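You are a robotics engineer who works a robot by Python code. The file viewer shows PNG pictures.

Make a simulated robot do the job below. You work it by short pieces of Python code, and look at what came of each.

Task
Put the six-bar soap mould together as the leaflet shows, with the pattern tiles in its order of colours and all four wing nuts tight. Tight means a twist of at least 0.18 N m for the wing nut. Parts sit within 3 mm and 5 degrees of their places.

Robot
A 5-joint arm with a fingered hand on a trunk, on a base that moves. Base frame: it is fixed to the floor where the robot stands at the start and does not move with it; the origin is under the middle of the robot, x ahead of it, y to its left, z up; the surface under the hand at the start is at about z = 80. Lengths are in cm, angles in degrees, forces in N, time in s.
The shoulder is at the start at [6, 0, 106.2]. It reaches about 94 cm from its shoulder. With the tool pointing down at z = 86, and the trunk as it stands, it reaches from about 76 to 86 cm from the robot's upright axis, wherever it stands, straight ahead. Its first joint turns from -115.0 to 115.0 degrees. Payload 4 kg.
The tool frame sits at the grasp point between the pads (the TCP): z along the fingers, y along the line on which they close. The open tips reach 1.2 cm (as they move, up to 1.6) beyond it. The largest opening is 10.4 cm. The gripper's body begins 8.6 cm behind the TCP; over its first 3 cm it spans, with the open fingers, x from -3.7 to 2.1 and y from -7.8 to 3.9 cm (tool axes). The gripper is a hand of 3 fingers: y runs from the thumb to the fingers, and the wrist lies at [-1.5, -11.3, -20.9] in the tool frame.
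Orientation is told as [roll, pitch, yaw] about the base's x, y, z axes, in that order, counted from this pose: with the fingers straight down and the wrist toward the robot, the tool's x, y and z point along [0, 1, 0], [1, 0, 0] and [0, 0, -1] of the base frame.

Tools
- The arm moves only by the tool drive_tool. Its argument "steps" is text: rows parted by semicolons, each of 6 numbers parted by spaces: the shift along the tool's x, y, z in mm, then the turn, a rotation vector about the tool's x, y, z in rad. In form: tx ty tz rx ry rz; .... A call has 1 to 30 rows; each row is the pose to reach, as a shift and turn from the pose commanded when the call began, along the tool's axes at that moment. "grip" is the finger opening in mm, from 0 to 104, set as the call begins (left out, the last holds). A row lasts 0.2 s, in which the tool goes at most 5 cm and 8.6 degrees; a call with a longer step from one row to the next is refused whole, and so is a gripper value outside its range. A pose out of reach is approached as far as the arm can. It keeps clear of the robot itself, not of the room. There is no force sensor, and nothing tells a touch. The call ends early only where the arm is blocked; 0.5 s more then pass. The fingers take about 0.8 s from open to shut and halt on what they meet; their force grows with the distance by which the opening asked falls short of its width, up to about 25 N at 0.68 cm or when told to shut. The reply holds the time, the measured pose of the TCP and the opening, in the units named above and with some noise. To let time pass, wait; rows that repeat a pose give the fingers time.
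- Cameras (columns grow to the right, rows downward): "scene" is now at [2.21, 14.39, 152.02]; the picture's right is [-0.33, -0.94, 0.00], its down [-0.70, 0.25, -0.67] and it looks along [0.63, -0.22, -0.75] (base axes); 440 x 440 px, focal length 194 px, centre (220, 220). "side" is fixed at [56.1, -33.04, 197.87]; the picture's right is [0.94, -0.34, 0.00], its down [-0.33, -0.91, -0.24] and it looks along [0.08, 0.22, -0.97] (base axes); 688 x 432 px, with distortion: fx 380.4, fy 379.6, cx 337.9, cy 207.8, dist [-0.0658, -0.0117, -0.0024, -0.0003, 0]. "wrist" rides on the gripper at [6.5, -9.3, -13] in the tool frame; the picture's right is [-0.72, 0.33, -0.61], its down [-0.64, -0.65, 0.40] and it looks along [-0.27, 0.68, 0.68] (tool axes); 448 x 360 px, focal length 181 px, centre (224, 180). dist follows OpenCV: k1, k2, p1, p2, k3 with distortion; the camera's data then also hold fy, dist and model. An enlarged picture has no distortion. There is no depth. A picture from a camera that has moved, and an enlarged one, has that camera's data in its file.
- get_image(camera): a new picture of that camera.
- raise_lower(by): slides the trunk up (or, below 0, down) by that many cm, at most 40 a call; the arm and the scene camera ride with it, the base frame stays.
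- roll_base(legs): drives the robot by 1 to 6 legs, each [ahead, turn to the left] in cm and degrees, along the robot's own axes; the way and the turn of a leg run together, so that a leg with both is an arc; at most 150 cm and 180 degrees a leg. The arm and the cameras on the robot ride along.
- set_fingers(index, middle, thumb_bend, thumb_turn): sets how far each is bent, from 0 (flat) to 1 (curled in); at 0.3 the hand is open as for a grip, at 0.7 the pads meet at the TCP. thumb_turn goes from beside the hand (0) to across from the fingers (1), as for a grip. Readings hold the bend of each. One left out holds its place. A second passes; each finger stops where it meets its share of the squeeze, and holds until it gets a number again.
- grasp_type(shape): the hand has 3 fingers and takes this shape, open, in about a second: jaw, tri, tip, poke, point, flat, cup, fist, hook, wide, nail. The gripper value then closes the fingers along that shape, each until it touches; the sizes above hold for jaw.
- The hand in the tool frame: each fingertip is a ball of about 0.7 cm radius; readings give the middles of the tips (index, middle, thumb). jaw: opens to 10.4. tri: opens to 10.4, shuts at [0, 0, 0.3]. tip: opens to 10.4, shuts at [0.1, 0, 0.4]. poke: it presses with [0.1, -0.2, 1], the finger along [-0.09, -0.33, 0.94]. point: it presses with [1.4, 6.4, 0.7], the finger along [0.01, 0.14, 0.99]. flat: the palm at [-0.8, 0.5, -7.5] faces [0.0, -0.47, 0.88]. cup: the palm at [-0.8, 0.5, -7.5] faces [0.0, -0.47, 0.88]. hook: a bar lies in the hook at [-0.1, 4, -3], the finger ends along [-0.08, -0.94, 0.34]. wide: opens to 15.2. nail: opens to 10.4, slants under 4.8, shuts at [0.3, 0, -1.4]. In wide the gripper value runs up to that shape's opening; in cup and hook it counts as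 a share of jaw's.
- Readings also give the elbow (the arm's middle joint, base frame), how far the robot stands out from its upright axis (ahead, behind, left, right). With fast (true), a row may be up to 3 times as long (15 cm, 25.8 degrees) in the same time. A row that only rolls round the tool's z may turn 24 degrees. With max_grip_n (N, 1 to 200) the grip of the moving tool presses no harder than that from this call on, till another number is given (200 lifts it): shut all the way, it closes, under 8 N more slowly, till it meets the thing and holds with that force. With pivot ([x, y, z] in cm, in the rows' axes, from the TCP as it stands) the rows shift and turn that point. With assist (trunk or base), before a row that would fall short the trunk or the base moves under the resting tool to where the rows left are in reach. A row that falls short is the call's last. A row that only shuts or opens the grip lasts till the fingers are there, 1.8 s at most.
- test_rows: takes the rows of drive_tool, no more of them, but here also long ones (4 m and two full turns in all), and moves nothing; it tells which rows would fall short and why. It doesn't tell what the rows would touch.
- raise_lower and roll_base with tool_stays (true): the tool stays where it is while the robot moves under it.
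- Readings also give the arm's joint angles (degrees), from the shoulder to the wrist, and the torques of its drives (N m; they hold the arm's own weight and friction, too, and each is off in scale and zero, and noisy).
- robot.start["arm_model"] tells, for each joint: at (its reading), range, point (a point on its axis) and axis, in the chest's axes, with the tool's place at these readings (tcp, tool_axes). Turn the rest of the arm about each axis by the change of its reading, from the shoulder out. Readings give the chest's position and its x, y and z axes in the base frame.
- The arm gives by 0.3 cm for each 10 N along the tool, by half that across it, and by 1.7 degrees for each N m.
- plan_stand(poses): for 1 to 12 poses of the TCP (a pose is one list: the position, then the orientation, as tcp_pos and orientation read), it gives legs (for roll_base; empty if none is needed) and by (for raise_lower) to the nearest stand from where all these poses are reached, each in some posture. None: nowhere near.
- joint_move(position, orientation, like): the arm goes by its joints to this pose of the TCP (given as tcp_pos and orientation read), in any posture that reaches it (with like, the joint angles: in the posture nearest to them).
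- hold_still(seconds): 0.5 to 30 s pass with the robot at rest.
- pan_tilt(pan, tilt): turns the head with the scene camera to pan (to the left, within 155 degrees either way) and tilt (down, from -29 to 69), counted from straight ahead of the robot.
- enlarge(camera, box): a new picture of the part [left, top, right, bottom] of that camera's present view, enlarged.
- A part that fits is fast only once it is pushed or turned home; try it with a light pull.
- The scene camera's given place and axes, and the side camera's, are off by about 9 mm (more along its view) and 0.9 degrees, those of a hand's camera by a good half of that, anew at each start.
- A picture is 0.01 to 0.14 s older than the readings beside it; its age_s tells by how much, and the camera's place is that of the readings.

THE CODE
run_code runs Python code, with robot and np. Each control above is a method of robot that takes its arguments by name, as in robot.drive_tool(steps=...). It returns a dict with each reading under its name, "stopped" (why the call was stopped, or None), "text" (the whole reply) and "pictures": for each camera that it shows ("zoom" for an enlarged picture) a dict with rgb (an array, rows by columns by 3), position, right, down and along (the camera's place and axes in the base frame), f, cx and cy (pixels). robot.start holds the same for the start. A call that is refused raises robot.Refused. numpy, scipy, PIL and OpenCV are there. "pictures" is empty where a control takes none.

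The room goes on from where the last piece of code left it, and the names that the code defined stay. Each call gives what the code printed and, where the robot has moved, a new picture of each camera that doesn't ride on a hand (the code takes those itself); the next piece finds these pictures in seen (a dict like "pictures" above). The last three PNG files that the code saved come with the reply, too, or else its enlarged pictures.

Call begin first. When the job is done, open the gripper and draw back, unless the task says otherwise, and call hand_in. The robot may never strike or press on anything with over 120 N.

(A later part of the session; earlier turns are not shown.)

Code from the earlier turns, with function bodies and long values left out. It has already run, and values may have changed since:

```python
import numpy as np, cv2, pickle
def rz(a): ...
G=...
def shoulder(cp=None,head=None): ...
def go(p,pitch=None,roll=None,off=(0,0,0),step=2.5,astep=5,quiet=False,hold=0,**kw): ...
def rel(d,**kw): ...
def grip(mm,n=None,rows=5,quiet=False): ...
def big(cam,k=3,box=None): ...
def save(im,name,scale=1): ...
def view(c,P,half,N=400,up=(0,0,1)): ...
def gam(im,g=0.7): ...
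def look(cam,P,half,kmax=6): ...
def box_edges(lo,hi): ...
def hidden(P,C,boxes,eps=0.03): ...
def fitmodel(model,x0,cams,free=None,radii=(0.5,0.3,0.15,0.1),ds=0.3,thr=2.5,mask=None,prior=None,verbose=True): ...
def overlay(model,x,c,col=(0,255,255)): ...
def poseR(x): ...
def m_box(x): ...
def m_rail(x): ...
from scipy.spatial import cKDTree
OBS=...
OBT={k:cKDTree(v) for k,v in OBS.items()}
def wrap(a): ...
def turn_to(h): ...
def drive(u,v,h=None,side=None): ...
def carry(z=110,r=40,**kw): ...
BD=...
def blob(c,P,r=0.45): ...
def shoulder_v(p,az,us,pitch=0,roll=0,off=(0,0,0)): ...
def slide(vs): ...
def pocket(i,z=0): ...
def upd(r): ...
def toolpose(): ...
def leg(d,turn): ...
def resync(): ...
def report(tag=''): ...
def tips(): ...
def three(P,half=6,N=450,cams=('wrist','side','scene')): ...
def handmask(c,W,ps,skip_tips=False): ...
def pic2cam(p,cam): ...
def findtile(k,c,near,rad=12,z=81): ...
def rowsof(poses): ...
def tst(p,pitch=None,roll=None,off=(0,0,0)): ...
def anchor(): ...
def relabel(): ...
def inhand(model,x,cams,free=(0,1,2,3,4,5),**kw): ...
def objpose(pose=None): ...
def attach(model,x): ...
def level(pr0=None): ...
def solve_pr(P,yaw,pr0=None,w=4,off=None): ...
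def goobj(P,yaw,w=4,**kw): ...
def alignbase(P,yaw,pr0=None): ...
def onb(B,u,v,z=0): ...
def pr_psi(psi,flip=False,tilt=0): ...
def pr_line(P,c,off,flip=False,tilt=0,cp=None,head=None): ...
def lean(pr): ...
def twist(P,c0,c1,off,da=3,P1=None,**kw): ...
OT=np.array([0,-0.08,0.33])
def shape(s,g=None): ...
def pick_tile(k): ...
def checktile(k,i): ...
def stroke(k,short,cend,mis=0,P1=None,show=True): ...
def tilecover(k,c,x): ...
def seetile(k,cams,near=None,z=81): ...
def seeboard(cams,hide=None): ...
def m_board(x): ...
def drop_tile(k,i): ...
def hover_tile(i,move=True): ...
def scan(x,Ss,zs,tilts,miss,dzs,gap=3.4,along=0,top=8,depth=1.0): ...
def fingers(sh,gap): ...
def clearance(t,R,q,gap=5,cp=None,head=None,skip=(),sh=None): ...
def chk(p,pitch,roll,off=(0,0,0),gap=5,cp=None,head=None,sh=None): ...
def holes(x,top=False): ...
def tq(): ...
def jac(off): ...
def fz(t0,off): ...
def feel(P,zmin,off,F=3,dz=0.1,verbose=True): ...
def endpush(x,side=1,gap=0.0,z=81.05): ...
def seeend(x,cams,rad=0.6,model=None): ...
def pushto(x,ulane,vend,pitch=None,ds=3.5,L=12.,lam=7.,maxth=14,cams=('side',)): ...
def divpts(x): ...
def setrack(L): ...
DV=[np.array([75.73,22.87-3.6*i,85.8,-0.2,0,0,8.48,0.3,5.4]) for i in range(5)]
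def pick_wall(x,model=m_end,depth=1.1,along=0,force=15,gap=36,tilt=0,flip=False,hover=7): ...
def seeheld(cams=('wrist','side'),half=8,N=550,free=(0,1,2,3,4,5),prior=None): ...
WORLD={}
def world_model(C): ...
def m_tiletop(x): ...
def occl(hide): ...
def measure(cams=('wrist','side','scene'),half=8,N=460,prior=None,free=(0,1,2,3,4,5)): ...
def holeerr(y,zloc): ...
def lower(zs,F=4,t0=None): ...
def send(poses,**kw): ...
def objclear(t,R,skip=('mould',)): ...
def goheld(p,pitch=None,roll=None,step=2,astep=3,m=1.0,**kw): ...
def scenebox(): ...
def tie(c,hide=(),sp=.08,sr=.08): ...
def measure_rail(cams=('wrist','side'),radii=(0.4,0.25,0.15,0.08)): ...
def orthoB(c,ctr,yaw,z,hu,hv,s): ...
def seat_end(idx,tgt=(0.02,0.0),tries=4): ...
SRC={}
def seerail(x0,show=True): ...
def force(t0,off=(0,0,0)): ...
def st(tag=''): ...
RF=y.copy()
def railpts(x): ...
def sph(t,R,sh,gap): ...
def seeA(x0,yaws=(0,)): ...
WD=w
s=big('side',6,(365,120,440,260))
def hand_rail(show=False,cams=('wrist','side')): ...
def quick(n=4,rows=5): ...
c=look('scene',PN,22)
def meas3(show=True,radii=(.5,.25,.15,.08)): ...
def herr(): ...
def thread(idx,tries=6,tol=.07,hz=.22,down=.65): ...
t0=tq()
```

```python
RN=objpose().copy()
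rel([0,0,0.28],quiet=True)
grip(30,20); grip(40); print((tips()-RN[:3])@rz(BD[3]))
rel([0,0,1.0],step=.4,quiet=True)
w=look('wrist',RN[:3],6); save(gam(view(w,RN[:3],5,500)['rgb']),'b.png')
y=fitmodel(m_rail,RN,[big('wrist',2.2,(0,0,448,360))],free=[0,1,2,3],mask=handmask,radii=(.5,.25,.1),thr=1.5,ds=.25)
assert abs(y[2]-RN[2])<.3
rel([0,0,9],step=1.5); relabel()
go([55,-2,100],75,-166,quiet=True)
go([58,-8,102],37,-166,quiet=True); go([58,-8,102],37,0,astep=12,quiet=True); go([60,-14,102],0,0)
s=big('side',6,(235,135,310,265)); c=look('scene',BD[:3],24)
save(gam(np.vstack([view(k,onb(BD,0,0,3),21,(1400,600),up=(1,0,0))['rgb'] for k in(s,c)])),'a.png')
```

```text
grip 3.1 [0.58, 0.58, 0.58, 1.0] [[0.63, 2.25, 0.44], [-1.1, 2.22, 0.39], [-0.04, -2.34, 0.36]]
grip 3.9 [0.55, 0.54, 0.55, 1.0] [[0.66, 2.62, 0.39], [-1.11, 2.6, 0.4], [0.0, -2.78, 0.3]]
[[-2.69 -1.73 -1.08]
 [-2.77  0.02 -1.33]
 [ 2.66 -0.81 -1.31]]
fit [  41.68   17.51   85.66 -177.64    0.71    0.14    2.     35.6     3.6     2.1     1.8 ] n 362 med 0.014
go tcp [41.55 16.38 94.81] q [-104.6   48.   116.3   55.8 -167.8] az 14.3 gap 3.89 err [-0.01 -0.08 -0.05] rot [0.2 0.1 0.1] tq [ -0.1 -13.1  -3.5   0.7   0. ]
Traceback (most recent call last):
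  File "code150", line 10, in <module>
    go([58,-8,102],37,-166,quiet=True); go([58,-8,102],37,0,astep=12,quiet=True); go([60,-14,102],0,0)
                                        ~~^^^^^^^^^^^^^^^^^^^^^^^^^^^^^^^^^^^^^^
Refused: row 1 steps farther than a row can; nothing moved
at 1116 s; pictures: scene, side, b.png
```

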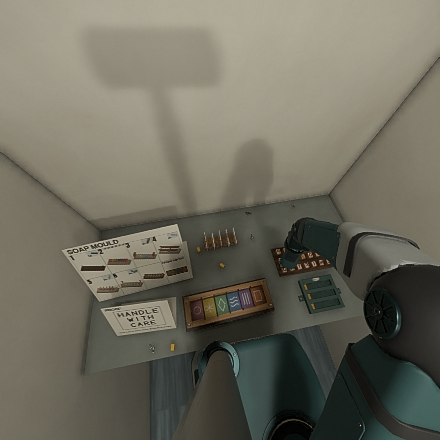

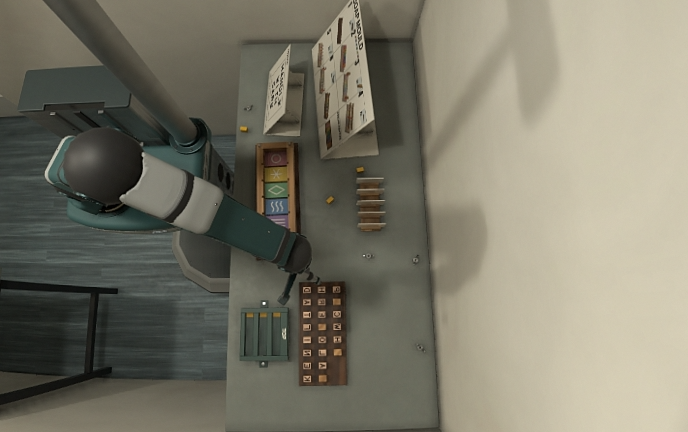

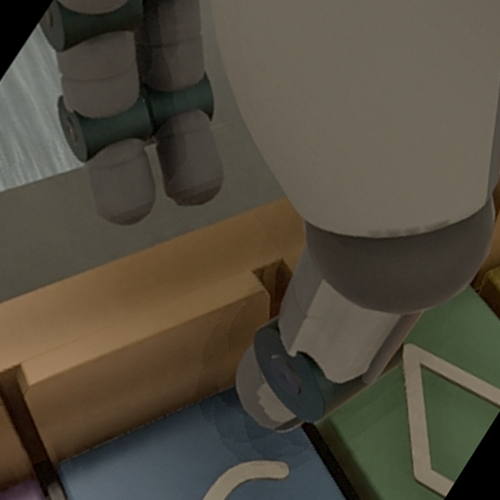

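```python
go([58,-8,102],37,0,astep=8,quiet=True); go([62,-22,102],0,0)
s=big('side',6,(235,135,400,265)); c=big('scene',5,(170,215,290,345))
save(gam(np.vstack([view(k,onb(BD,0,0,3),21,(1400,600),up=(1,0,0))['rgb'] for k in(s,c)])),'a.png')
for nm,x in(('near',RN),('far',RF)):
    x=x.copy(); x[2]=85.62; x[4:6]=0
    y=fitmodel(m_rail,x,[s,c],free=[0,1,3],mask=lambda c,W,ps:handmask(c,W,ps)&(W[:,2]>85.3),radii=(.3,.15,.08),thr=1.5,ds=.25); WORLD[nm]=(m_rail,y); print(nm,np.round((y[:3]-BD[:3])@rz(BD[3]),2))
OBS['mould']=np.vstack([OBS['mould'],railpts(WORLD['near'][1])]); OBT['mould']=cKDTree(OBS['mould'])
DVm=[fitmodel(m_box,d,[s,c,WD],free=[0,1,2,3,5,6,7],mask=lambda c,W,ps:handmask(c,W,ps)&(W[:,2]>82.5),radii=(.4,.2,.1,.06),thr=1.5,ds=.15) for d in DV]
def ov(c,L):
    for d in L: c=overlay(m_box,d,c)
    return c['rgb']
save(gam(np.hstack([ov(view(k,[75.7,15.7,84],11,600,up=(1,0,0)),DVm) for k in(s,c,WD)])),'b.png')
S1,C1=s,c
```

```text
go tcp [ 62.08 -22.02 102.02] q [-54.   41.7 105.9  -4.6   0.2] az -36.3 gap 3.89 err [ 0.08 -0.02  0.02] rot [ 0.1 -0.  -0.2] tq [  0.3 -15.1  -7.2  -0.6   0. ]
fit [  41.69   17.41   85.62 -177.79    0.      0.      2.     35.6     3.6     2.1     1.8 ] n 607 med 0.018
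near [-4.73  0.    3.6 ]
fit [51.19 17.71 85.62  1.98  0.    0.    2.   35.6   3.6   2.1   1.8 ] n 608 med 0.022
far [ 4.79 -0.    3.6 ]
fit [75.72 22.85 85.87 -0.01  0.    0.08  8.44  0.    5.4 ] n 523 med 0.003
fit [75.73 19.28 85.77 -0.06  0.    0.07  8.46  0.    5.4 ] n 487 med 0.011
fit [75.65 15.53 85.78 -0.01  0.   -0.27  8.34  0.27  5.4 ] n 533 med 0.010
fit [75.64 11.93 85.74 -0.03  0.   -0.    8.34  0.28  5.4 ] n 530 med 0.011
fit [75.67  8.4  86.09  0.29  0.   -2.78  8.45  0.    5.4 ] n 601 med 0.016
at 1124 s; pictures: scene, side, a.png, b.png
```

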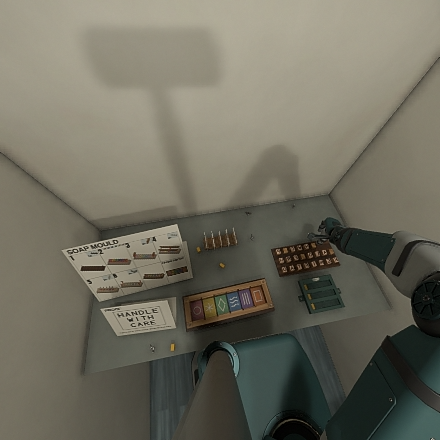

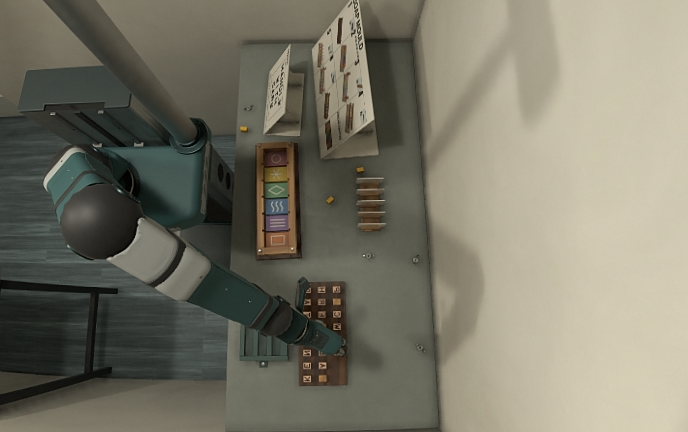

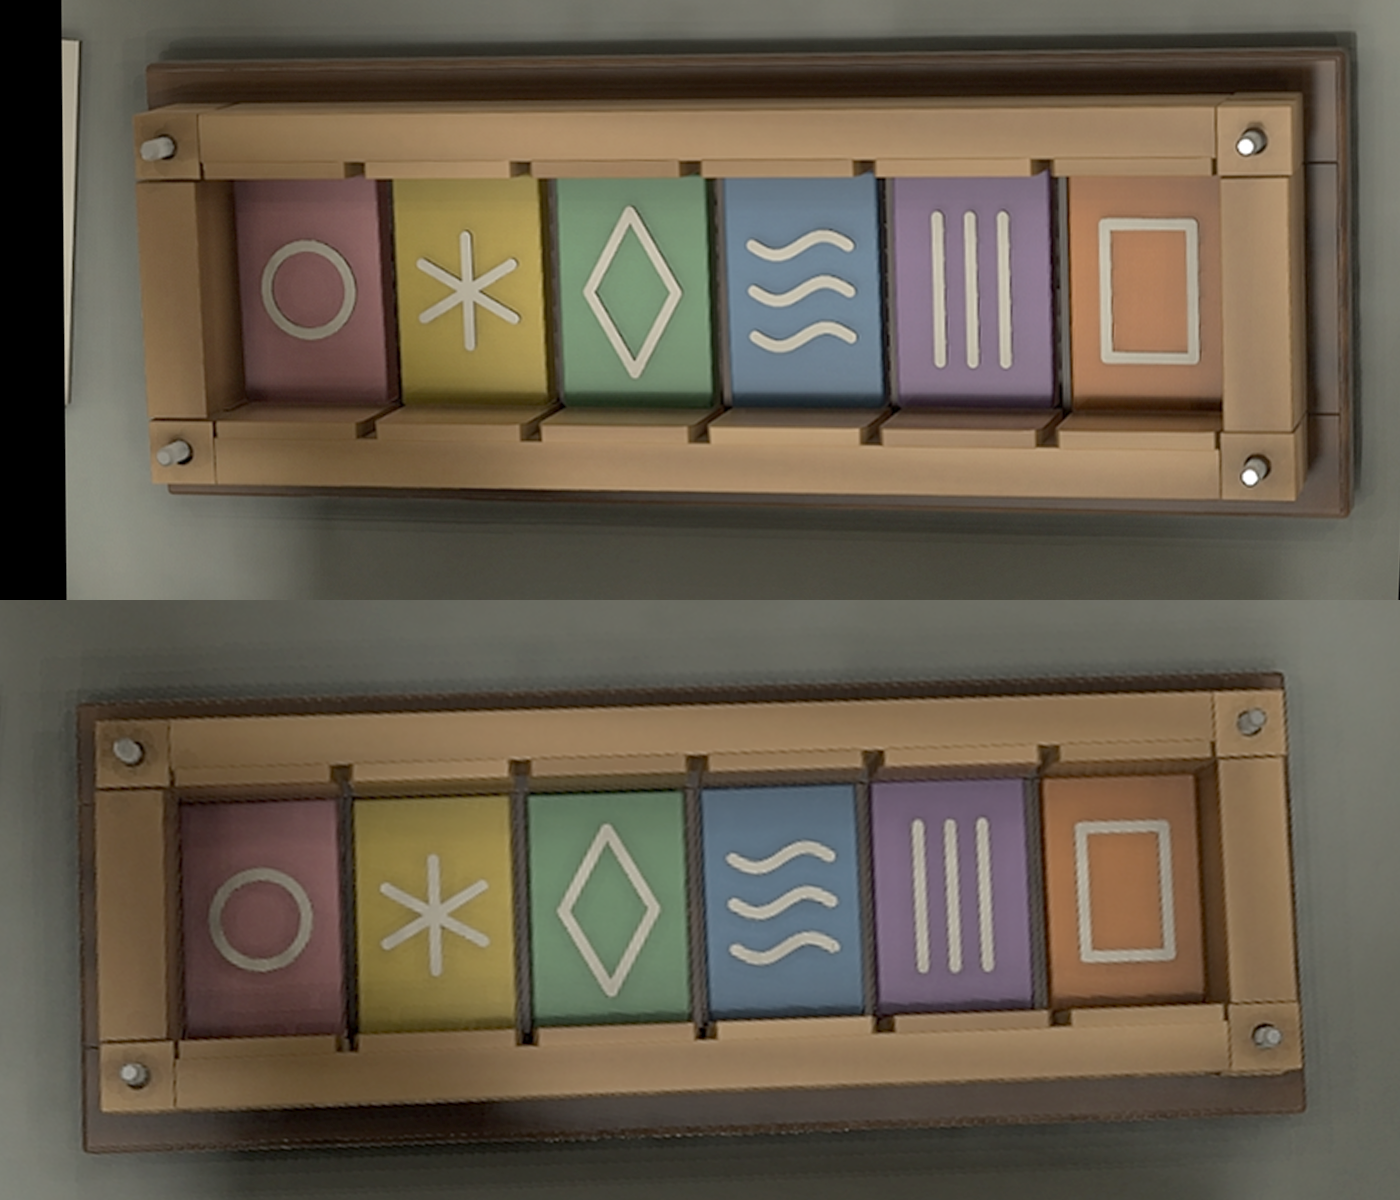

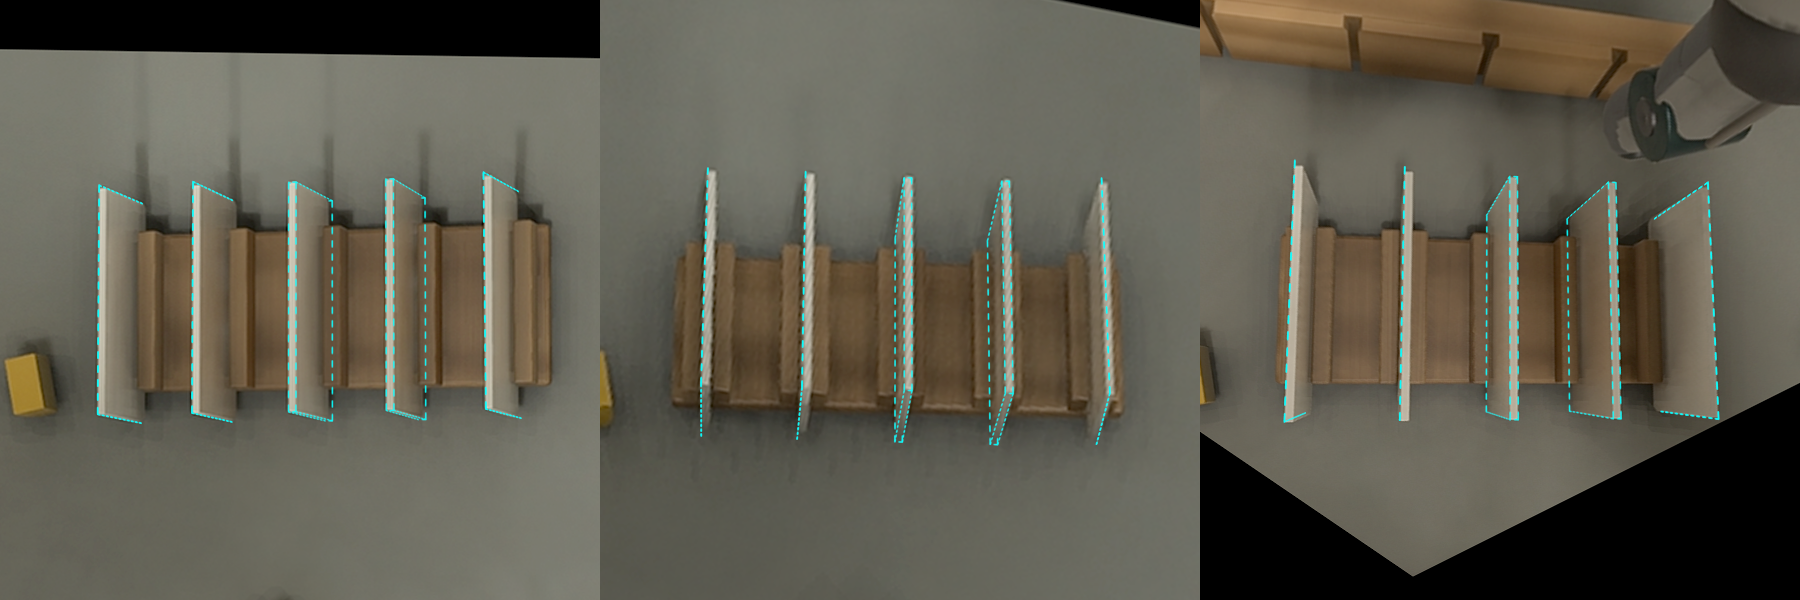

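```python
for k in ['pick_tile','hover_tile','drive','carry','base_ok','swing']: print(SRC[k][1])
DV=[np.array([75.65,22.73-3.6*i,85.77,-0.03,0,0,8.34,.29,5.4]) for i in range(5)]; setrack(DV)
TL={}
for nm in('pink','yellow','green','blue','purple','orange'):
    m,x=WORLD[nm]; 
    def mk(c,W,ps):
        ok=np.ones(len(W),bool)
        for k in('near','far','endL','endR'):
            m_,x_=WORLD[k]; _,B,R,t=m_(x_); ok&=~hidden((W-t)@R,R.T@(ps[0]-t),[(np.array(lo)-.08,np.array(hi)+.08) for lo,hi in B])
        return ok
    y=fitmodel(m,x,[S1,C1],free=[0,1,3],mask=mk,radii=(.15,.1,.06),thr=1.5,ds=.15,verbose=False); TL[nm]=y
    print(nm,np.round((x[:3]-BD[:3])@rz(BD[3]),2),np.round((y[:3]-BD[:3])@rz(BD[3]),2),round(y[3],1))
save(gam(np.vstack([orthoB(C1,-6,6,-17,17,82.8,40) if False else view(C1,onb(BD,0,s*5.3,.8),9,(1300,450),up=(1,0,0))['rgb'] for s in(1.2,-1.2)])),'a.png')
for ub in(7,10):
  for i in(0,4):
    for az in(0,6,12):
        psi=-az; pi,ro=pr_psi(psi); P=DV[i][:3]-[0,0,.5]; sv=shoulder_v(P,az,ub,pi,ro,OT); print(ub,i,az,'pick sv %.1f'%sv,end=' '); chk(P,pi,ro,OT,gap=10,cp=np.array([ub,sv+6,126.]),sh='tip')
        P=onb(BD,0,10.6-5.3*i,4.9); sv=shoulder_v(P,az+1.9,ub,pi,ro,OT); print('      place sv %.1f'%sv,end=' '); chk(P,pi,ro,OT,gap=8.3,cp=np.array([ub,sv+6,126.]),sh='tip')
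```

```text
pink [-0.05 13.26  0.8 ] [-0.09 13.29  0.8 ] 2.7
yellow [-0.06  7.99  0.8 ] [-0.08  8.03  0.8 ] 2.1
green [0.01 2.61 0.8 ] [-0.09  2.69  0.8 ] 2.0
blue [-0.01 -2.69  0.8 ] [-0.04 -2.68  0.8 ] 2.5
purple [ 0.11 -7.94  0.8 ] [ 0.03 -7.92  0.8 ] 2.2
orange [  0.06 -13.29   0.8 ] [  0.08 -13.27   0.8 ] 2.0
7 0 0 pick sv 21.2 q [-90.3  72.   71.7  -0.8   0. ] ok az -0.0 {'leaflet': 3.0, 'rack': 0.5}
      place sv 25.3 q [-92.2  52.3 135.7 -45.    0. ] ok az 1.9 {'mould': 0.5}
7 0 6 pick sv 13.5 q [-96.3  72.7  70.5  -0.5   7.5] ok az 6.0 {'leaflet': 3.8, 'rack': 0.5}
      place sv 20.7 q [-98.2  52.6 135.1 -44.9   7.5] ok az 7.9 {'mould': 0.5}
7 0 12 pick sv 5.6 q [-102.3   74.5   67.     0.5   15.1] ok az 12.0 {'leaflet': 4.8, 'rack': 0.5}
      place sv 16.0 q [-104.2   53.3  133.7  -45.    15.1] ok az 13.9 {'mould': 0.5}
7 4 0 pick sv 6.8 q [-90.3  72.   71.7  -0.8   0. ] ok az -0.0 {'rack': 0.5}
      place sv 4.1 q [-92.2  52.2 134.6 -43.9   0. ] ok az 1.9 {'mould': 0.5}
7 4 6 pick sv -0.9 q [-96.3  72.7  70.5  -0.5   7.5] ok az 6.0 {'rack': 0.5}
      place sv -0.6 q [-98.2  52.6 133.9 -43.8   7.5] ok az 7.9 {'mould': 0.5}
7 4 12 pick sv -8.8 q [-102.3   74.5   67.     0.5   15.1] ok az 12.0 {'rack': 0.5}
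      place sv -5.4 q [-104.2   53.2  132.6  -43.8   15.1] ok az 13.9 {'mould': 0.5}
10 0 0 pick sv 21.2 q [-90.3  68.5  80.5  -6.    0. ] ok az -0.0 {'leaflet': 3.0, 'rack': 0.5}
      place sv 25.4 q [-92.2  52.8 140.3 -50.1   0. ] ok az 1.9 {'mould': 0.5}
10 0 6 pick sv 13.8 q [-96.3  69.1  79.5  -5.8   7.5] ok az 6.0 {'leaflet': 3.8, 'rack': 0.5}
      place sv 21.1 q [-98.2  53.1 139.7 -50.    7.5] ok az 7.9 {'mould': 0.5}
10 0 12 pick sv 6.3 q [-102.3   70.6   76.6   -5.1   15.1] ok az 12.0 {'leaflet': 4.8, 'rack': 0.5}
      place sv 16.7 q [-104.2   53.6  138.5  -50.1   15.1] ok az 13.9 {'mould': 0.5}
10 4 0 pick sv 6.8 q [-90.3  68.5  80.5  -6.    0. ] ok az -0.0 {'rack': 0.5}
      place sv 4.2 q [-92.2  52.6 139.3 -48.9   0. ] ok az 1.9 {'mould': 0.5}
10 4 6 pick sv -0.6 q [-96.3  69.1  79.5  -5.8   7.5] ok az 6.0 {'rack': 0.5}
      place sv -0.2 q [-98.2  52.9 138.6 -48.8   7.5] ok az 7.9 {'mould': 0.5}
10 4 12 pick sv -8.1 q [-102.3   70.6   76.6   -5.1   15.1] ok az 12.0 {'rack': 0.5}
      place sv -4.7 q [-104.2   53.5  137.4  -48.9   15.1] ok az 13.9 {'mould': 0.5}
at 1124 s; pictures: a.png
```

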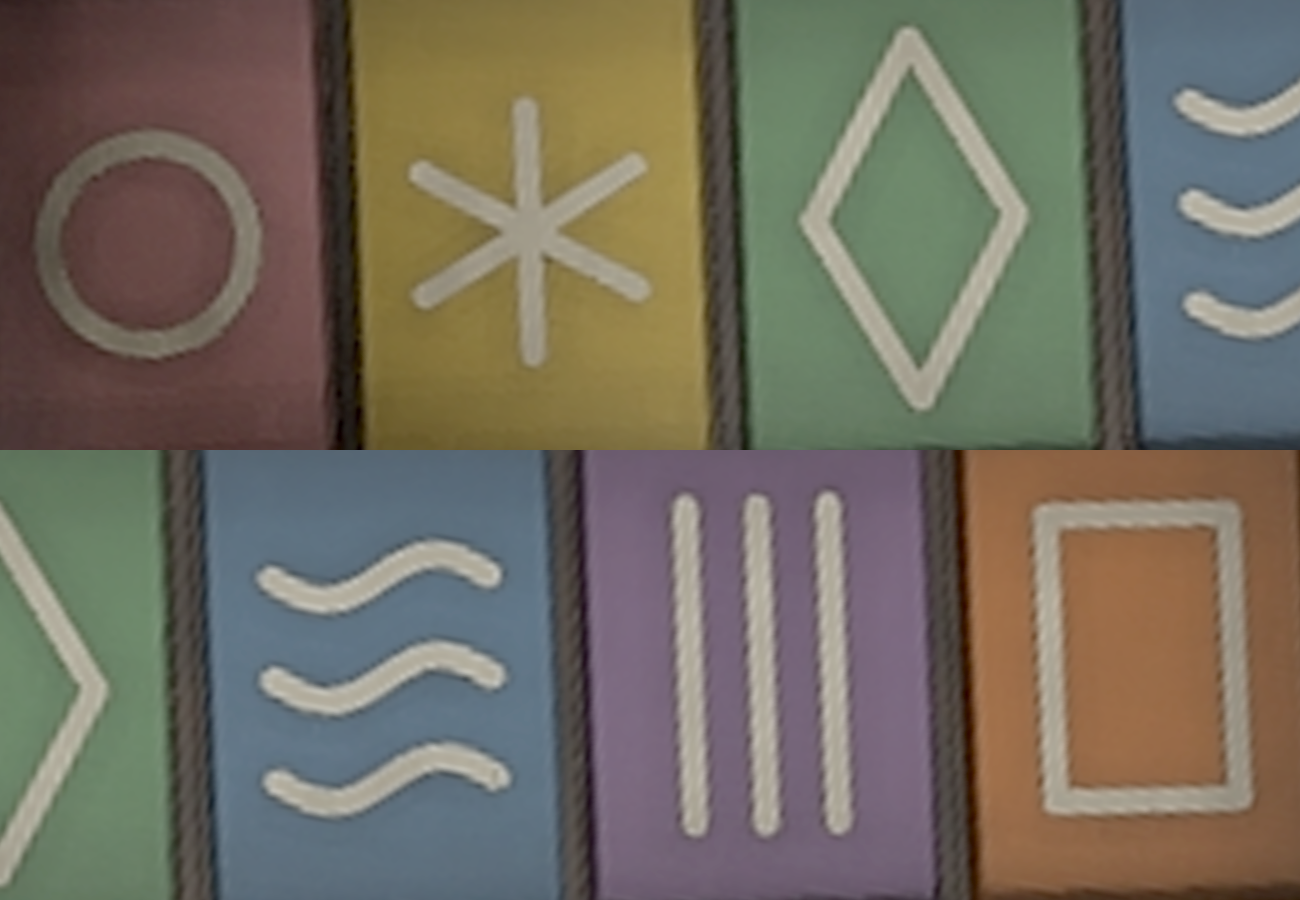

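```python
go([55,-12,112],0,0,quiet=True)
drive(8,30,-90); anchor()
def nosl(i):
    Pp=DV[i][:3]-[0,0,.5]; Pq=onb(BD,0,10.6-5.3*i,4.9); us=shoulder()[0]
    f=lambda az:(lambda pi,ro:shoulder_v(Pp,az,us,pi,ro,OT)-shoulder_v(Pq,az+2.05,us,pi,ro,OT))(*pr_psi(-az))
    from scipy.optimize import brentq
    az=brentq(f,-20,20); pi,ro=pr_psi(-az); return az,shoulder_v(Pp,az,us,pi,ro,OT)
for i in range(5): print(i,np.round(nosl(i),1))
slide(nosl(4)[1]); anchor()
shape('tip',100)
for g in(100,90,84,78,72):
    grip(g,5)
grip(100)
```

```text
base [  8.4   29.81 128.17] head -90.0 shoulder [  8.4   23.81 128.17]
0 [-7.8 31.1]
1 [-4.6 23.4]
2 [-1.3 15.7]
3 [2.1 7.8]
4 [ 5.5 -0.1]
base [  8.01   5.98 128.03] head -90.0 shoulder [  8.01  -0.02 128.03]
grip 9.34 [0.32, 0.93, 0.35, 0.98] [[0.04, 5.48, 0.26], [-0.84, -0.4, -4.67], [-0.03, -5.78, 0.27]]
grip 9.41 [0.37, 0.99, 0.35, 0.98] [[0.01, 4.69, 0.65], [-0.87, -0.33, -5.55], [0.03, -4.64, 0.51]]
grip 8.55 [0.37, 0.93, 0.38, 0.98] [[0.02, 4.92, 0.39], [-0.83, -0.34, -4.7], [0.04, -5.01, 0.28]]
grip 7.63 [0.4, 0.93, 0.41, 0.99] [[0.04, 4.66, 0.31], [-0.83, -0.34, -4.7], [-0.07, -4.74, 0.31]]
grip 7.33 [0.42, 0.93, 0.42, 1.0] [[-0.02, 4.32, 0.44], [-0.83, -0.34, -4.7], [-0.06, -4.38, 0.25]]
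grip 9.19 [0.33, 0.93, 0.34, 0.98] [[-0.05, 5.55, 0.24], [-0.83, -0.34, -4.7], [0.04, -5.74, 0.24]]
at 1157 s; pictures: scene, side
```

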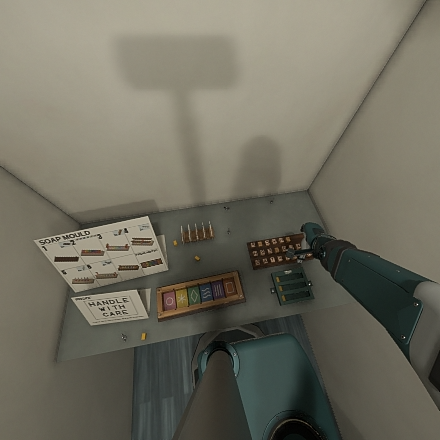

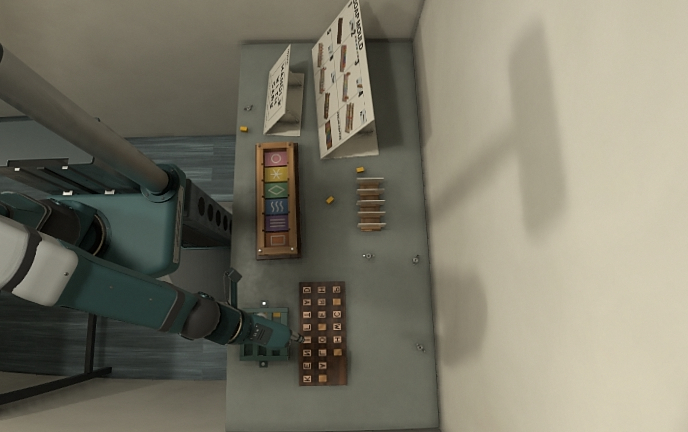

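```python
code='''
def fitdiv(x,C,free=(0,1,3),radii=(.14,.1,.06),zmin=None,prior=None,verbose=True):
    zm=x[2]-3.6 if zmin is None else zmin
    return fitmodel(m_box,x,C,free=list(free),mask=lambda c,W,ps:handmask(c,W,ps)&(W[:,2]>zm),radii=radii,thr=1.5,ds=.15,prior=prior,verbose=verbose)
def hover_div(i):
    x=DV[i].copy(); P=x[:3]-[0,0,.65]; pi,ro,psi=pr_line(P,x[3],OT); print('psi %.1f'%psi)
    grip(100,20,rows=3,quiet=True)
    go(P+[0,0,9],pi,ro,OT,quiet=True); relabel(); go(P+[0,0,2.4],pi,ro,OT,quiet=True,step=1.2)
    w=look('wrist',x[:3]-[0,0,1],7); s=look('side',x[:3],8)
    xw=fitdiv(x,[w],radii=(.25,.14,.08)); xs=fitdiv(x,[s]); relabel()
    print('tips',np.round((tips()[[0,2]]-xw[:3])@rz(xw[3]),2).tolist())
    save(gam(np.hstack([overlay(m_box,xw,view(w,x[:3]-[0,0,1],7,600))['rgb'],overlay(m_box,xs,view(s,x[:3],7,600,up=(1,0,0)))['rgb']])),'a.png')
    return xw,xs
'''
open('lib32.py','w').write(code); exec(code)
go([66,0,100],0,0,quiet=True)
xw,xs=hover_div(4)
```

```text
psi -5.4
fit [75.61  8.19 85.77 -0.21  0.    0.    8.34  0.29  5.4 ] n 188 med 0.008
fit [75.65  8.33 85.77 -0.03  0.    0.    8.34  0.29  5.4 ] n 3 med 0.000
tips [[5.65, 0.07, 1.73], [-5.64, 0.12, 1.75]]
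at 1167 s; pictures: scene, side, a.png
```

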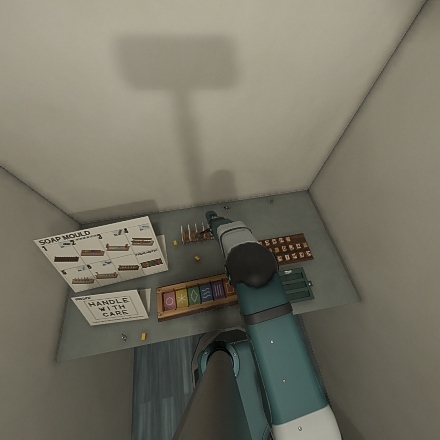

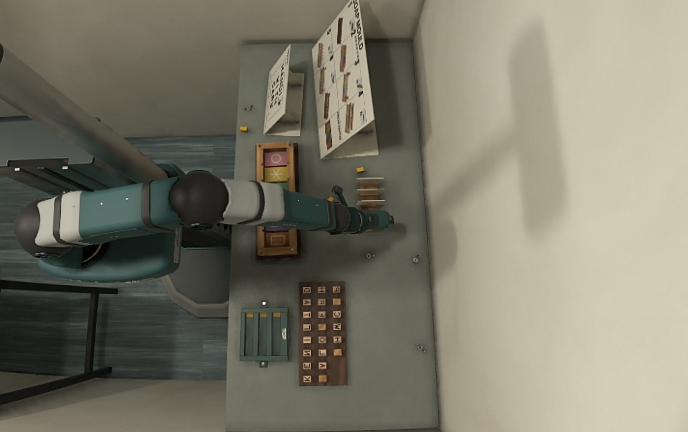

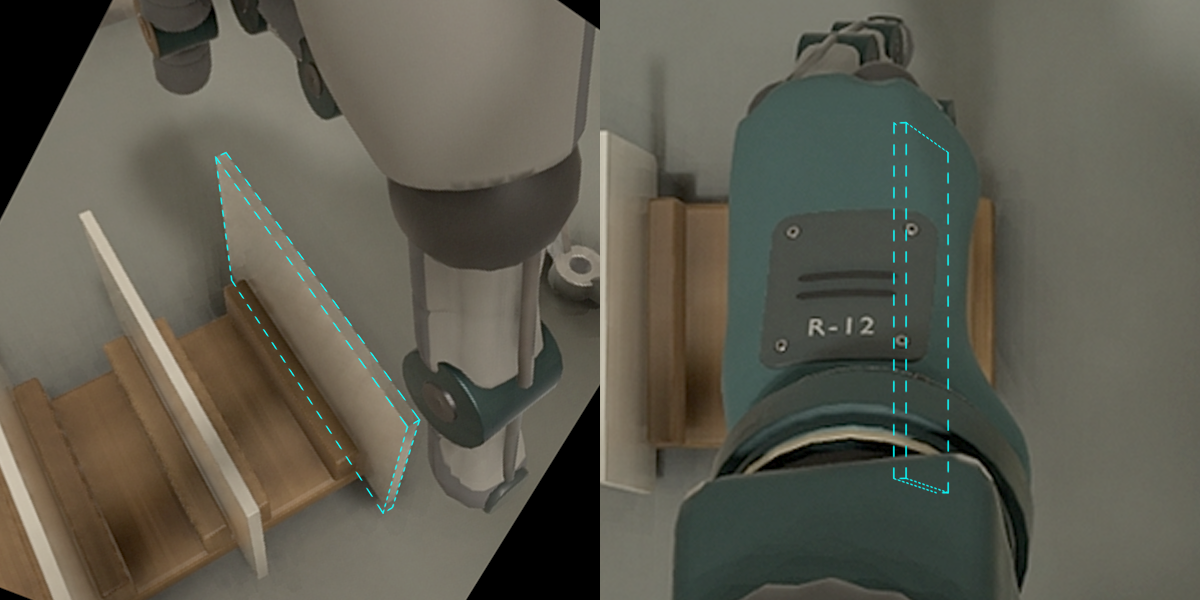

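```python
code='''
def m_multi(L,x0):
    E=[];B=[]
    for d in L:
        lo=d[:3]-x0[:3]-[d[6]/2,d[7]/2,d[8]]; hi=d[:3]-x0[:3]+[d[6]/2,d[7]/2,0]; E+=list(box_edges(lo,hi)); B.append((lo,hi))
    return lambda x:(E,B,poseR(x),x[:3])
def seediv(i,left):
    x=DV[i].copy(); w=big('wrist',2.6,(40,90,330,360))
    m=m_multi([DV[k] for k in left],x)
    z=fitmodel(m,x,[w],free=[0,1,2,3],mask=lambda c,W,ps:handmask(c,W,ps)&(W[:,2]>82.4),radii=(.25,.14,.08),thr=1.5,ds=.15,prior=[.3,.3,.06,1]+[1]*5)
    y=fitdiv(z,[w],radii=(.12,.08)); return y,w
def grasp_div(x,F=5):
    P=x[:3]-[0,0,.65]; pi,ro,psi=pr_line(P,x[3],OT); relabel()
    go(P+[0,0,1.0],pi,ro,OT,step=.7,quiet=True); relabel(); go(P,pi,ro,OT,step=.35,quiet=True)
    print('tips',np.round((tips()[[0,2]]-x[:3])@rz(x[3]),2).tolist())
    grip(88,10,rows=3,quiet=True); grip(0,F,rows=6); attach(m_box,x)
    print('tips',np.round((tips()[[0,2]]-x[:3])@rz(x[3]),2).tolist())
'''
open('lib33.py','w').write(code); exec(code)
x,w=seediv(4,[1,2,3,4])
G.minclear=0.1
grasp_div(x)
w=look('wrist',x[:3]-[0,0,1],7); save(gam(overlay(m_box,x,view(w,x[:3]-[0,0,1],7,700))['rgb']),'a.png')
```

```text
fit [75.67  8.18 85.81 -0.13  0.    0.    8.34  0.29  5.4 ] n 736 med 0.009
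fit [75.67  8.17 85.81 -0.21  0.    0.    8.34  0.29  5.4 ] n 190 med 0.009
Traceback (most recent call last):
  File "code155", line 22, in <module>
    grasp_div(x)
    ~~~~~~~~~^^^
AssertionError: ('too close', 'rack', np.float64(0.09862937687870443), 3, 3)
at 1171 s; pictures: scene, side, 2493_zoom.png, 2494_zoom.png, 2495_zoom.png
```

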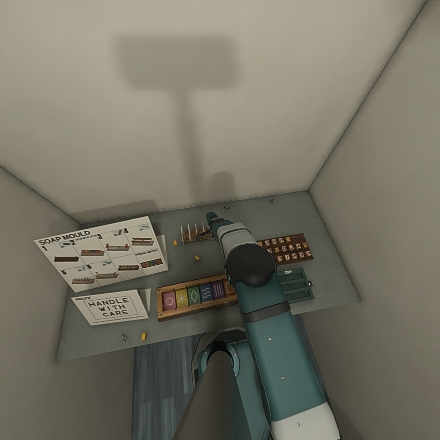

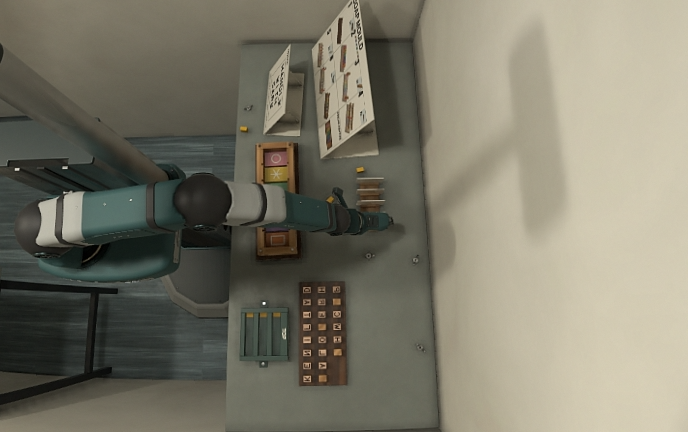

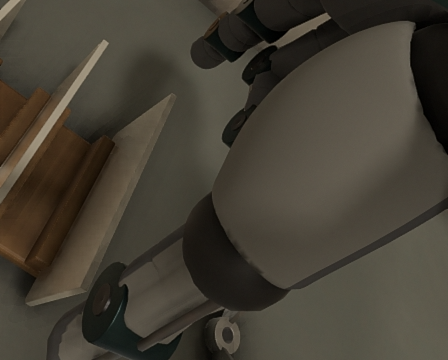

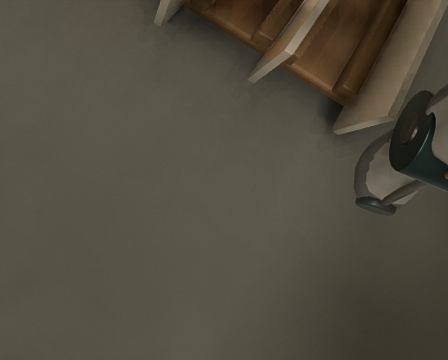

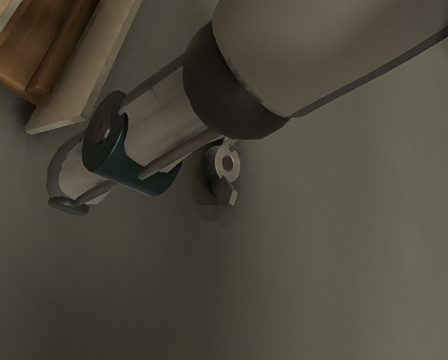

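```python
setrack(DV[:4]); G.minclear=.3
grasp_div(x)
w=look('wrist',x[:3]-[0,0,1],7); save(gam(overlay(m_box,x,view(w,x[:3]-[0,0,1],7,700))['rgb']),'a.png')
```

```text
tips [[5.56, -0.03, -0.57], [-5.73, 0.02, -0.55]]
grip 8.17 [0.38, 0.99, 0.4, 0.99] [[-0.01, 4.73, 0.48], [-0.99, -0.27, -5.63], [-0.06, -4.69, 0.35]]
tips [[4.75, 0.02, -0.84], [-4.67, -0.07, -0.71]]
at 1177 s; pictures: scene, side, a.png
```

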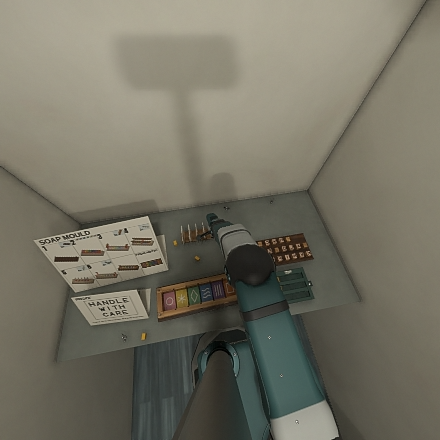

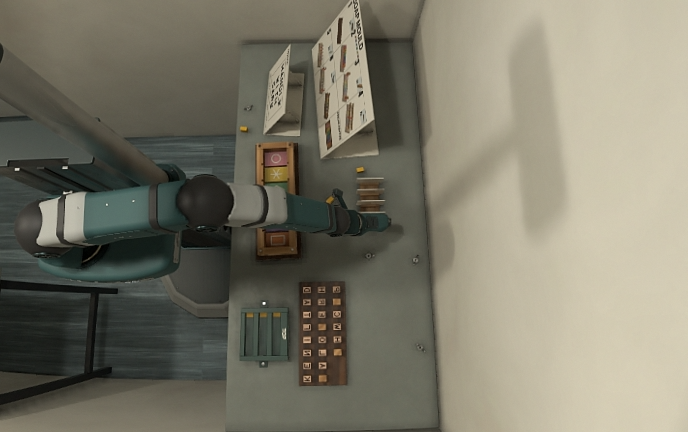

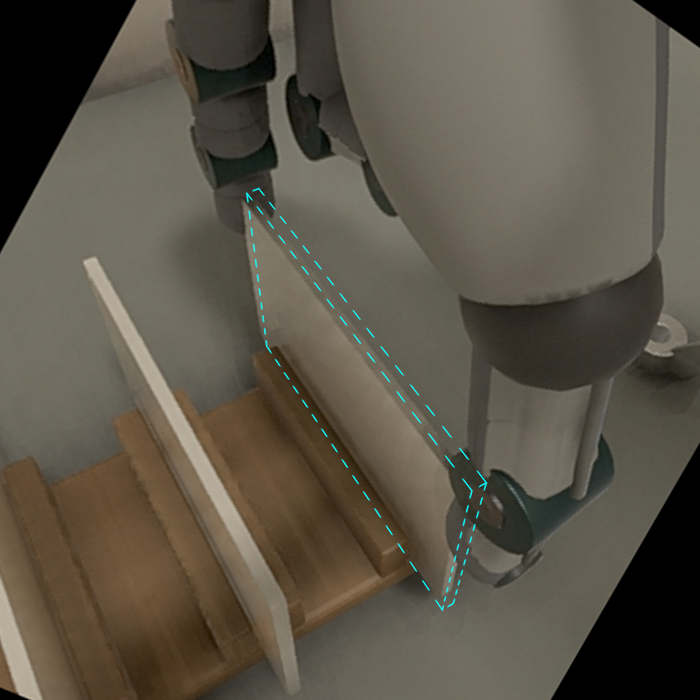

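```python
def divhand(show='a.png',radii=(.4,.2,.12,.07)):
    y0=objpose(); w=look('wrist',y0[:3]-[0,0,2],8)
    y=fitmodel(m_box,y0,[w],free=[0,1,2,3,4,5],mask=handmask,radii=radii,thr=1.5,ds=.12,prior=[.3,.3,.15,3,2,4]+[1]*3)
    attach(m_box,y); print('inhand',np.round(G.obj[0],2),'level',np.round(level(),1),'gap',G.r['finger_gap'],G.r['time_s']); G.C=[w]
    if show: save(gam(overlay(m_box,y,view(w,y[:3]-[0,0,2],7,700))['rgb']),show)
    return y
rel([0,0,2.5],step=.5)
y=divhand()
send([G.cmd]*8); y=divhand('b.png')
```

```text
go tcp [75.73  8.16 87.91] q [-95.2  70.5  75.   -2.7   6.5] az 5.2 gap 8.17 err [-0.02  0.01 -0.08] rot [-0.2 -0.   0.2] tq [ -0.  -19.4  -7.4  -0.6  -0. ]
fit [75.46  8.3  88.2   1.48 -4.13 -1.93  8.34  0.29  5.4 ] n 276 med 0.010
inhand [ 0.16 -0.26 -0.28] level [ 3.7 10.5 -7. ] gap 8.17 1178.7
fit [75.44  8.31 88.17  1.48 -4.02 -1.95  8.34  0.29  5.4 ] n 275 med 0.008
inhand [ 0.17 -0.27 -0.28] level [ 3.7 10.5 -7.1] gap 8.17 1180.4
at 1180 s; pictures: scene, side, a.png, b.png
```

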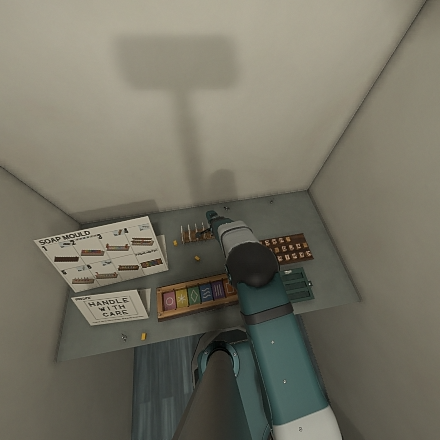

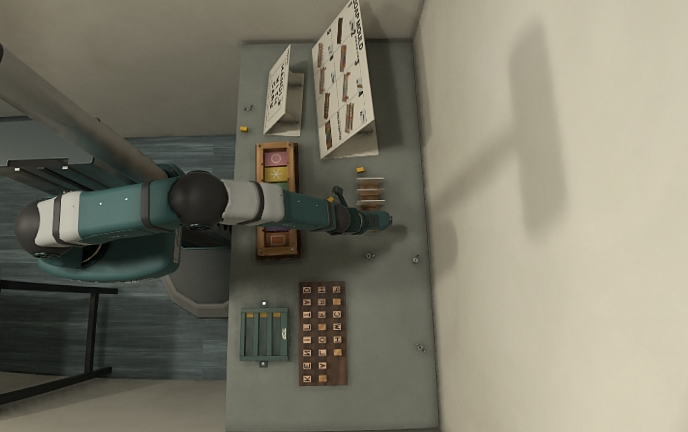

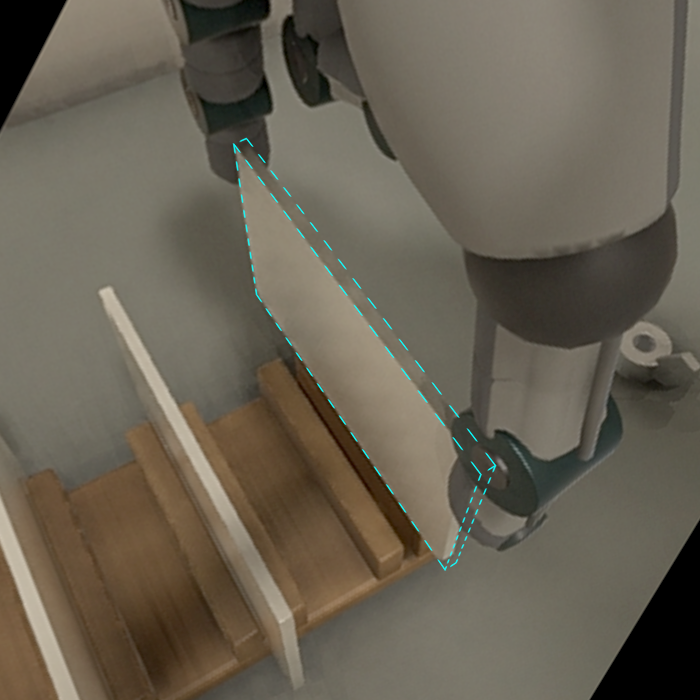

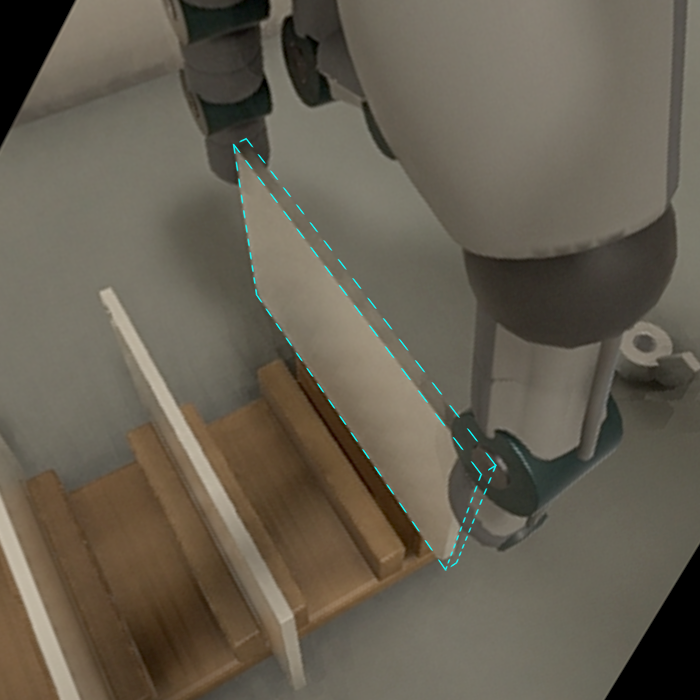

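```python
code='''
SLOT=[.6,.55,5.3]
def m_rail2(x):
    E,B,R,t=m_rail(x[:11]); E=list(E); sw,sd,p=x[11:14] if len(x)>11 else SLOT; a=np.array
    for k in range(-2,3):
        for s in(-1,1):
            y=k*p+s*sw/2; E+=[(a([-1,y,0.]),a([-1+sd,y,0.])),(a([-1,y,0.]),a([-1,y,-2.7]))]
        E.append((a([-1+sd,k*p-sw/2,0.]),a([-1+sd,k*p+sw/2,0.])))
    return E,B,R,t
def worldmask(c,W,ps,skip=()):
    ok=handmask(c,W,ps)
    for k,(m_,x_) in WORLD.items():
        if k in skip: continue
        _,B,R,t=m_(x_); ok&=~hidden((W-t)@R,R.T@(ps[0]-t),[(np.array(lo)-.03,np.array(hi)+.03) for lo,hi in B])
    return ok
'''
open('lib34.py','w').write(code); exec(code)
for nm in('near','far'):
    x=np.r_[WORLD[nm][1][:11],SLOT]
    y=fitmodel(m_rail2,x,[S1,C1],free=[0,1,3,11,12,13],mask=lambda c,W,ps:(W[:,2]>83.5),radii=(.15,.1,.06),thr=1.5,ds=.1); print(np.round((y[:3]-BD[:3])@rz(BD[3]),2))
    WORLD[nm]=(m_rail2,y)
for k in('endL','endR'): WORLD[k][1][[2,8,10]]=[85.62,3.6,1.8]
for k in TL: WORLD[k]=(WORLD[k][0],TL[k])
def slotpose(i):
    k=2-i; a=WORLD['far'][1]; b=WORLD['near'][1]
    A=a[:3]+rz(a[3])@np.array([-1+a[12],k*a[13],0]); B=b[:3]+rz(b[3])@np.array([-1+b[12],-k*b[13],0]); d=A-B
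    return (A+B)/2,np.degrees(np.arctan2(d[1],d[0])),np.hypot(*d[:2])
for i in range(5): print(slotpose(i))
Q,yq,_=slotpose(4)
rel([0,0,6.5],step=1.5,quiet=True)
pi,ro,_=level(); go([Q[0]+4,Q[1],95],pi,ro,G.obj[0],quiet=True,step=2)
y=divhand(None); alignbase(Q+[0,0,5.4],yq)
goobj(Q+[0,0,6.6],yq,w=3); y=divhand()
```

```text
fit [  41.69   17.39   85.62 -177.8     0.      0.      2.     35.6     3.6     2.1     1.8     0.38    0.5     5.3 ] n 2104 med 0.020
[-4.72 -0.01  3.6 ]
fit [51.19 17.72 85.62  1.99  0.    0.    2.   35.6   3.6   2.1   1.8   0.54  0.5   5.26] n 2071 med 0.024
[ 4.79 -0.    3.6 ]
(array([46.06, 28.1 , 85.62]), np.float64(1.4559319084473528), np.float64(8.551881616828744))
(array([46.25, 22.83, 85.62]), np.float64(1.703073258794939), np.float64(8.53278262915286))
(array([46.44, 17.56, 85.62]), np.float64(1.951318804563061), np.float64(8.51384311025977))
(array([46.64, 12.28, 85.62]), np.float64(2.200666579703328), np.float64(8.495064126743731))
(array([46.83,  7.01, 85.62]), np.float64(2.4511144336705173), np.float64(8.476446745569993))
fit [50.75  6.99 94.94 -0.88 -0.05 -0.41  8.34  0.29  5.4 ] n 274 med 0.008
inhand [ 0.16 -0.27 -0.27] level [ 3.7 11.2 -7.6] gap 8.17 1184.9
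level 3.7 11.2 az 10.0
base [  8.22   3.71 128.03] head -90.0 shoulder [  8.22  -2.29 128.03]
pitch,roll 3.7 11.2 orientation error [0. 0. 0.]
go tcp [47.05  6.83 91.9 ] q [-99.9  46.1 136.  -35.5  11.1] az 9.9 gap 7.93 err [-0.03 -0.05 -0.02] rot [-0.  -0.1 -0.1] tq [ -0.2 -13.   -1.9  -0.5   0. ]
fit [46.82  6.92 92.19  2.53 -0.91  0.04  8.34  0.29  5.4 ] n 271 med 0.011
inhand [ 0.12 -0.25 -0.26] level [ 4.5 11.2 -7.5] gap 7.93 1187.9
at 1188 s; pictures: scene, side, a.png
```

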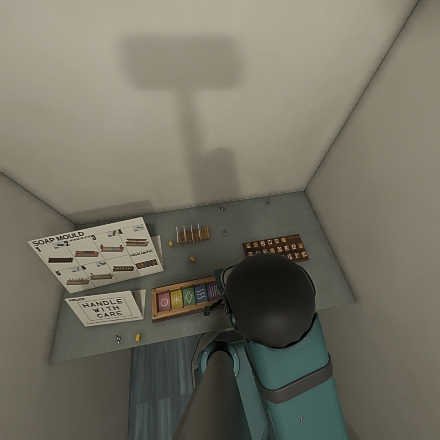

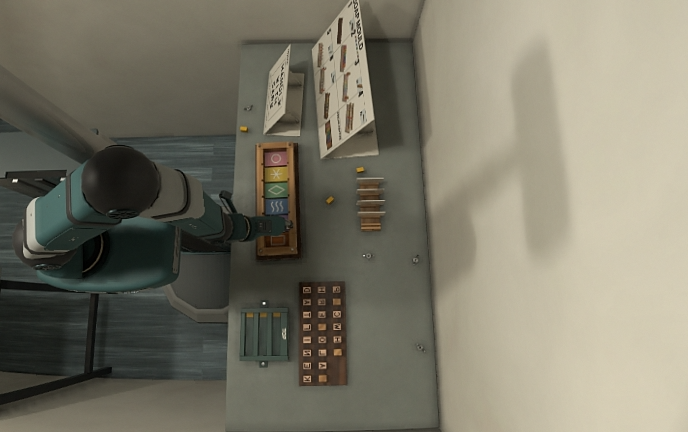

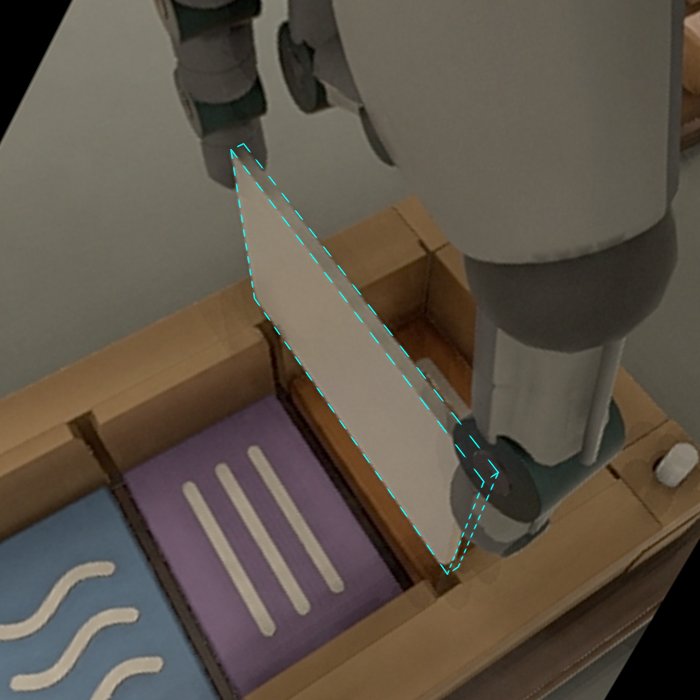

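```python
for nm in('near','far'): WORLD[nm][1][11:14]=[.56,.5,5.3]
y0=objpose()
w=big('wrist',3.5,(0,100,330,360)); wt=tie(w,[(m_box,y0)])
def mk(c,W,ps): return occl([(m_box,y0)])(c,W,ps)&(W[:,2]>83.2)
for nm in('near','far'):
    y=fitmodel(m_rail2,WORLD[nm][1],[wt],free=[0,1,3,11,12],mask=mk,radii=(.12,.08,.05),thr=1.5,ds=.06); print(np.round((y[:3]-BD[:3])@rz(BD[3]),2))
y=fitmodel(m_box,y0,[wt],free=[0,1,2,3,4,5],mask=handmask,radii=(.2,.1,.05),thr=1.5,ds=.08,prior=[.3,.3,.15,3,2,4]+[1]*3)
s=look('side',Q+[0,0,2],7)
def ovw(c,L=()):
    for k in('near','far'): c=overlay(*WORLD[k],c,(255,255,0))
    for m,x in L: c=overlay(m,x,c)
    return c['rgb']
V=[view(wt,Q+[4,0,.3],2,500),view(wt,Q+[-4,0,.3],2,500),view(s,Q+[0,0,2],6,500,up=(1,0,0))]
save(gam(np.vstack([np.hstack([ovw(v,[(m_box,y)]) for v in V]),np.hstack([v['rgb'] for v in V])]),.6),'a.png')
```

```text
tie wrist [-0.01 -0.01 -0.01 -0.05]
fit [  41.68   17.4    85.62 -177.85    0.      0.      2.     35.6     3.6     2.1     1.8     0.68    0.51    5.3 ] n 860 med 0.007
[-4.73 -0.01  3.6 ]
fit [51.19 17.7  85.62  2.05  0.    0.    2.   35.6   3.6   2.1   1.8   0.38  0.51  5.3 ] n 1223 med 0.005
[ 4.79 -0.02  3.6 ]
fit [46.79  6.92 92.17  2.51 -0.83 -0.05  8.34  0.29  5.4 ] n 397 med 0.011
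at 1188 s; pictures: a.png
```

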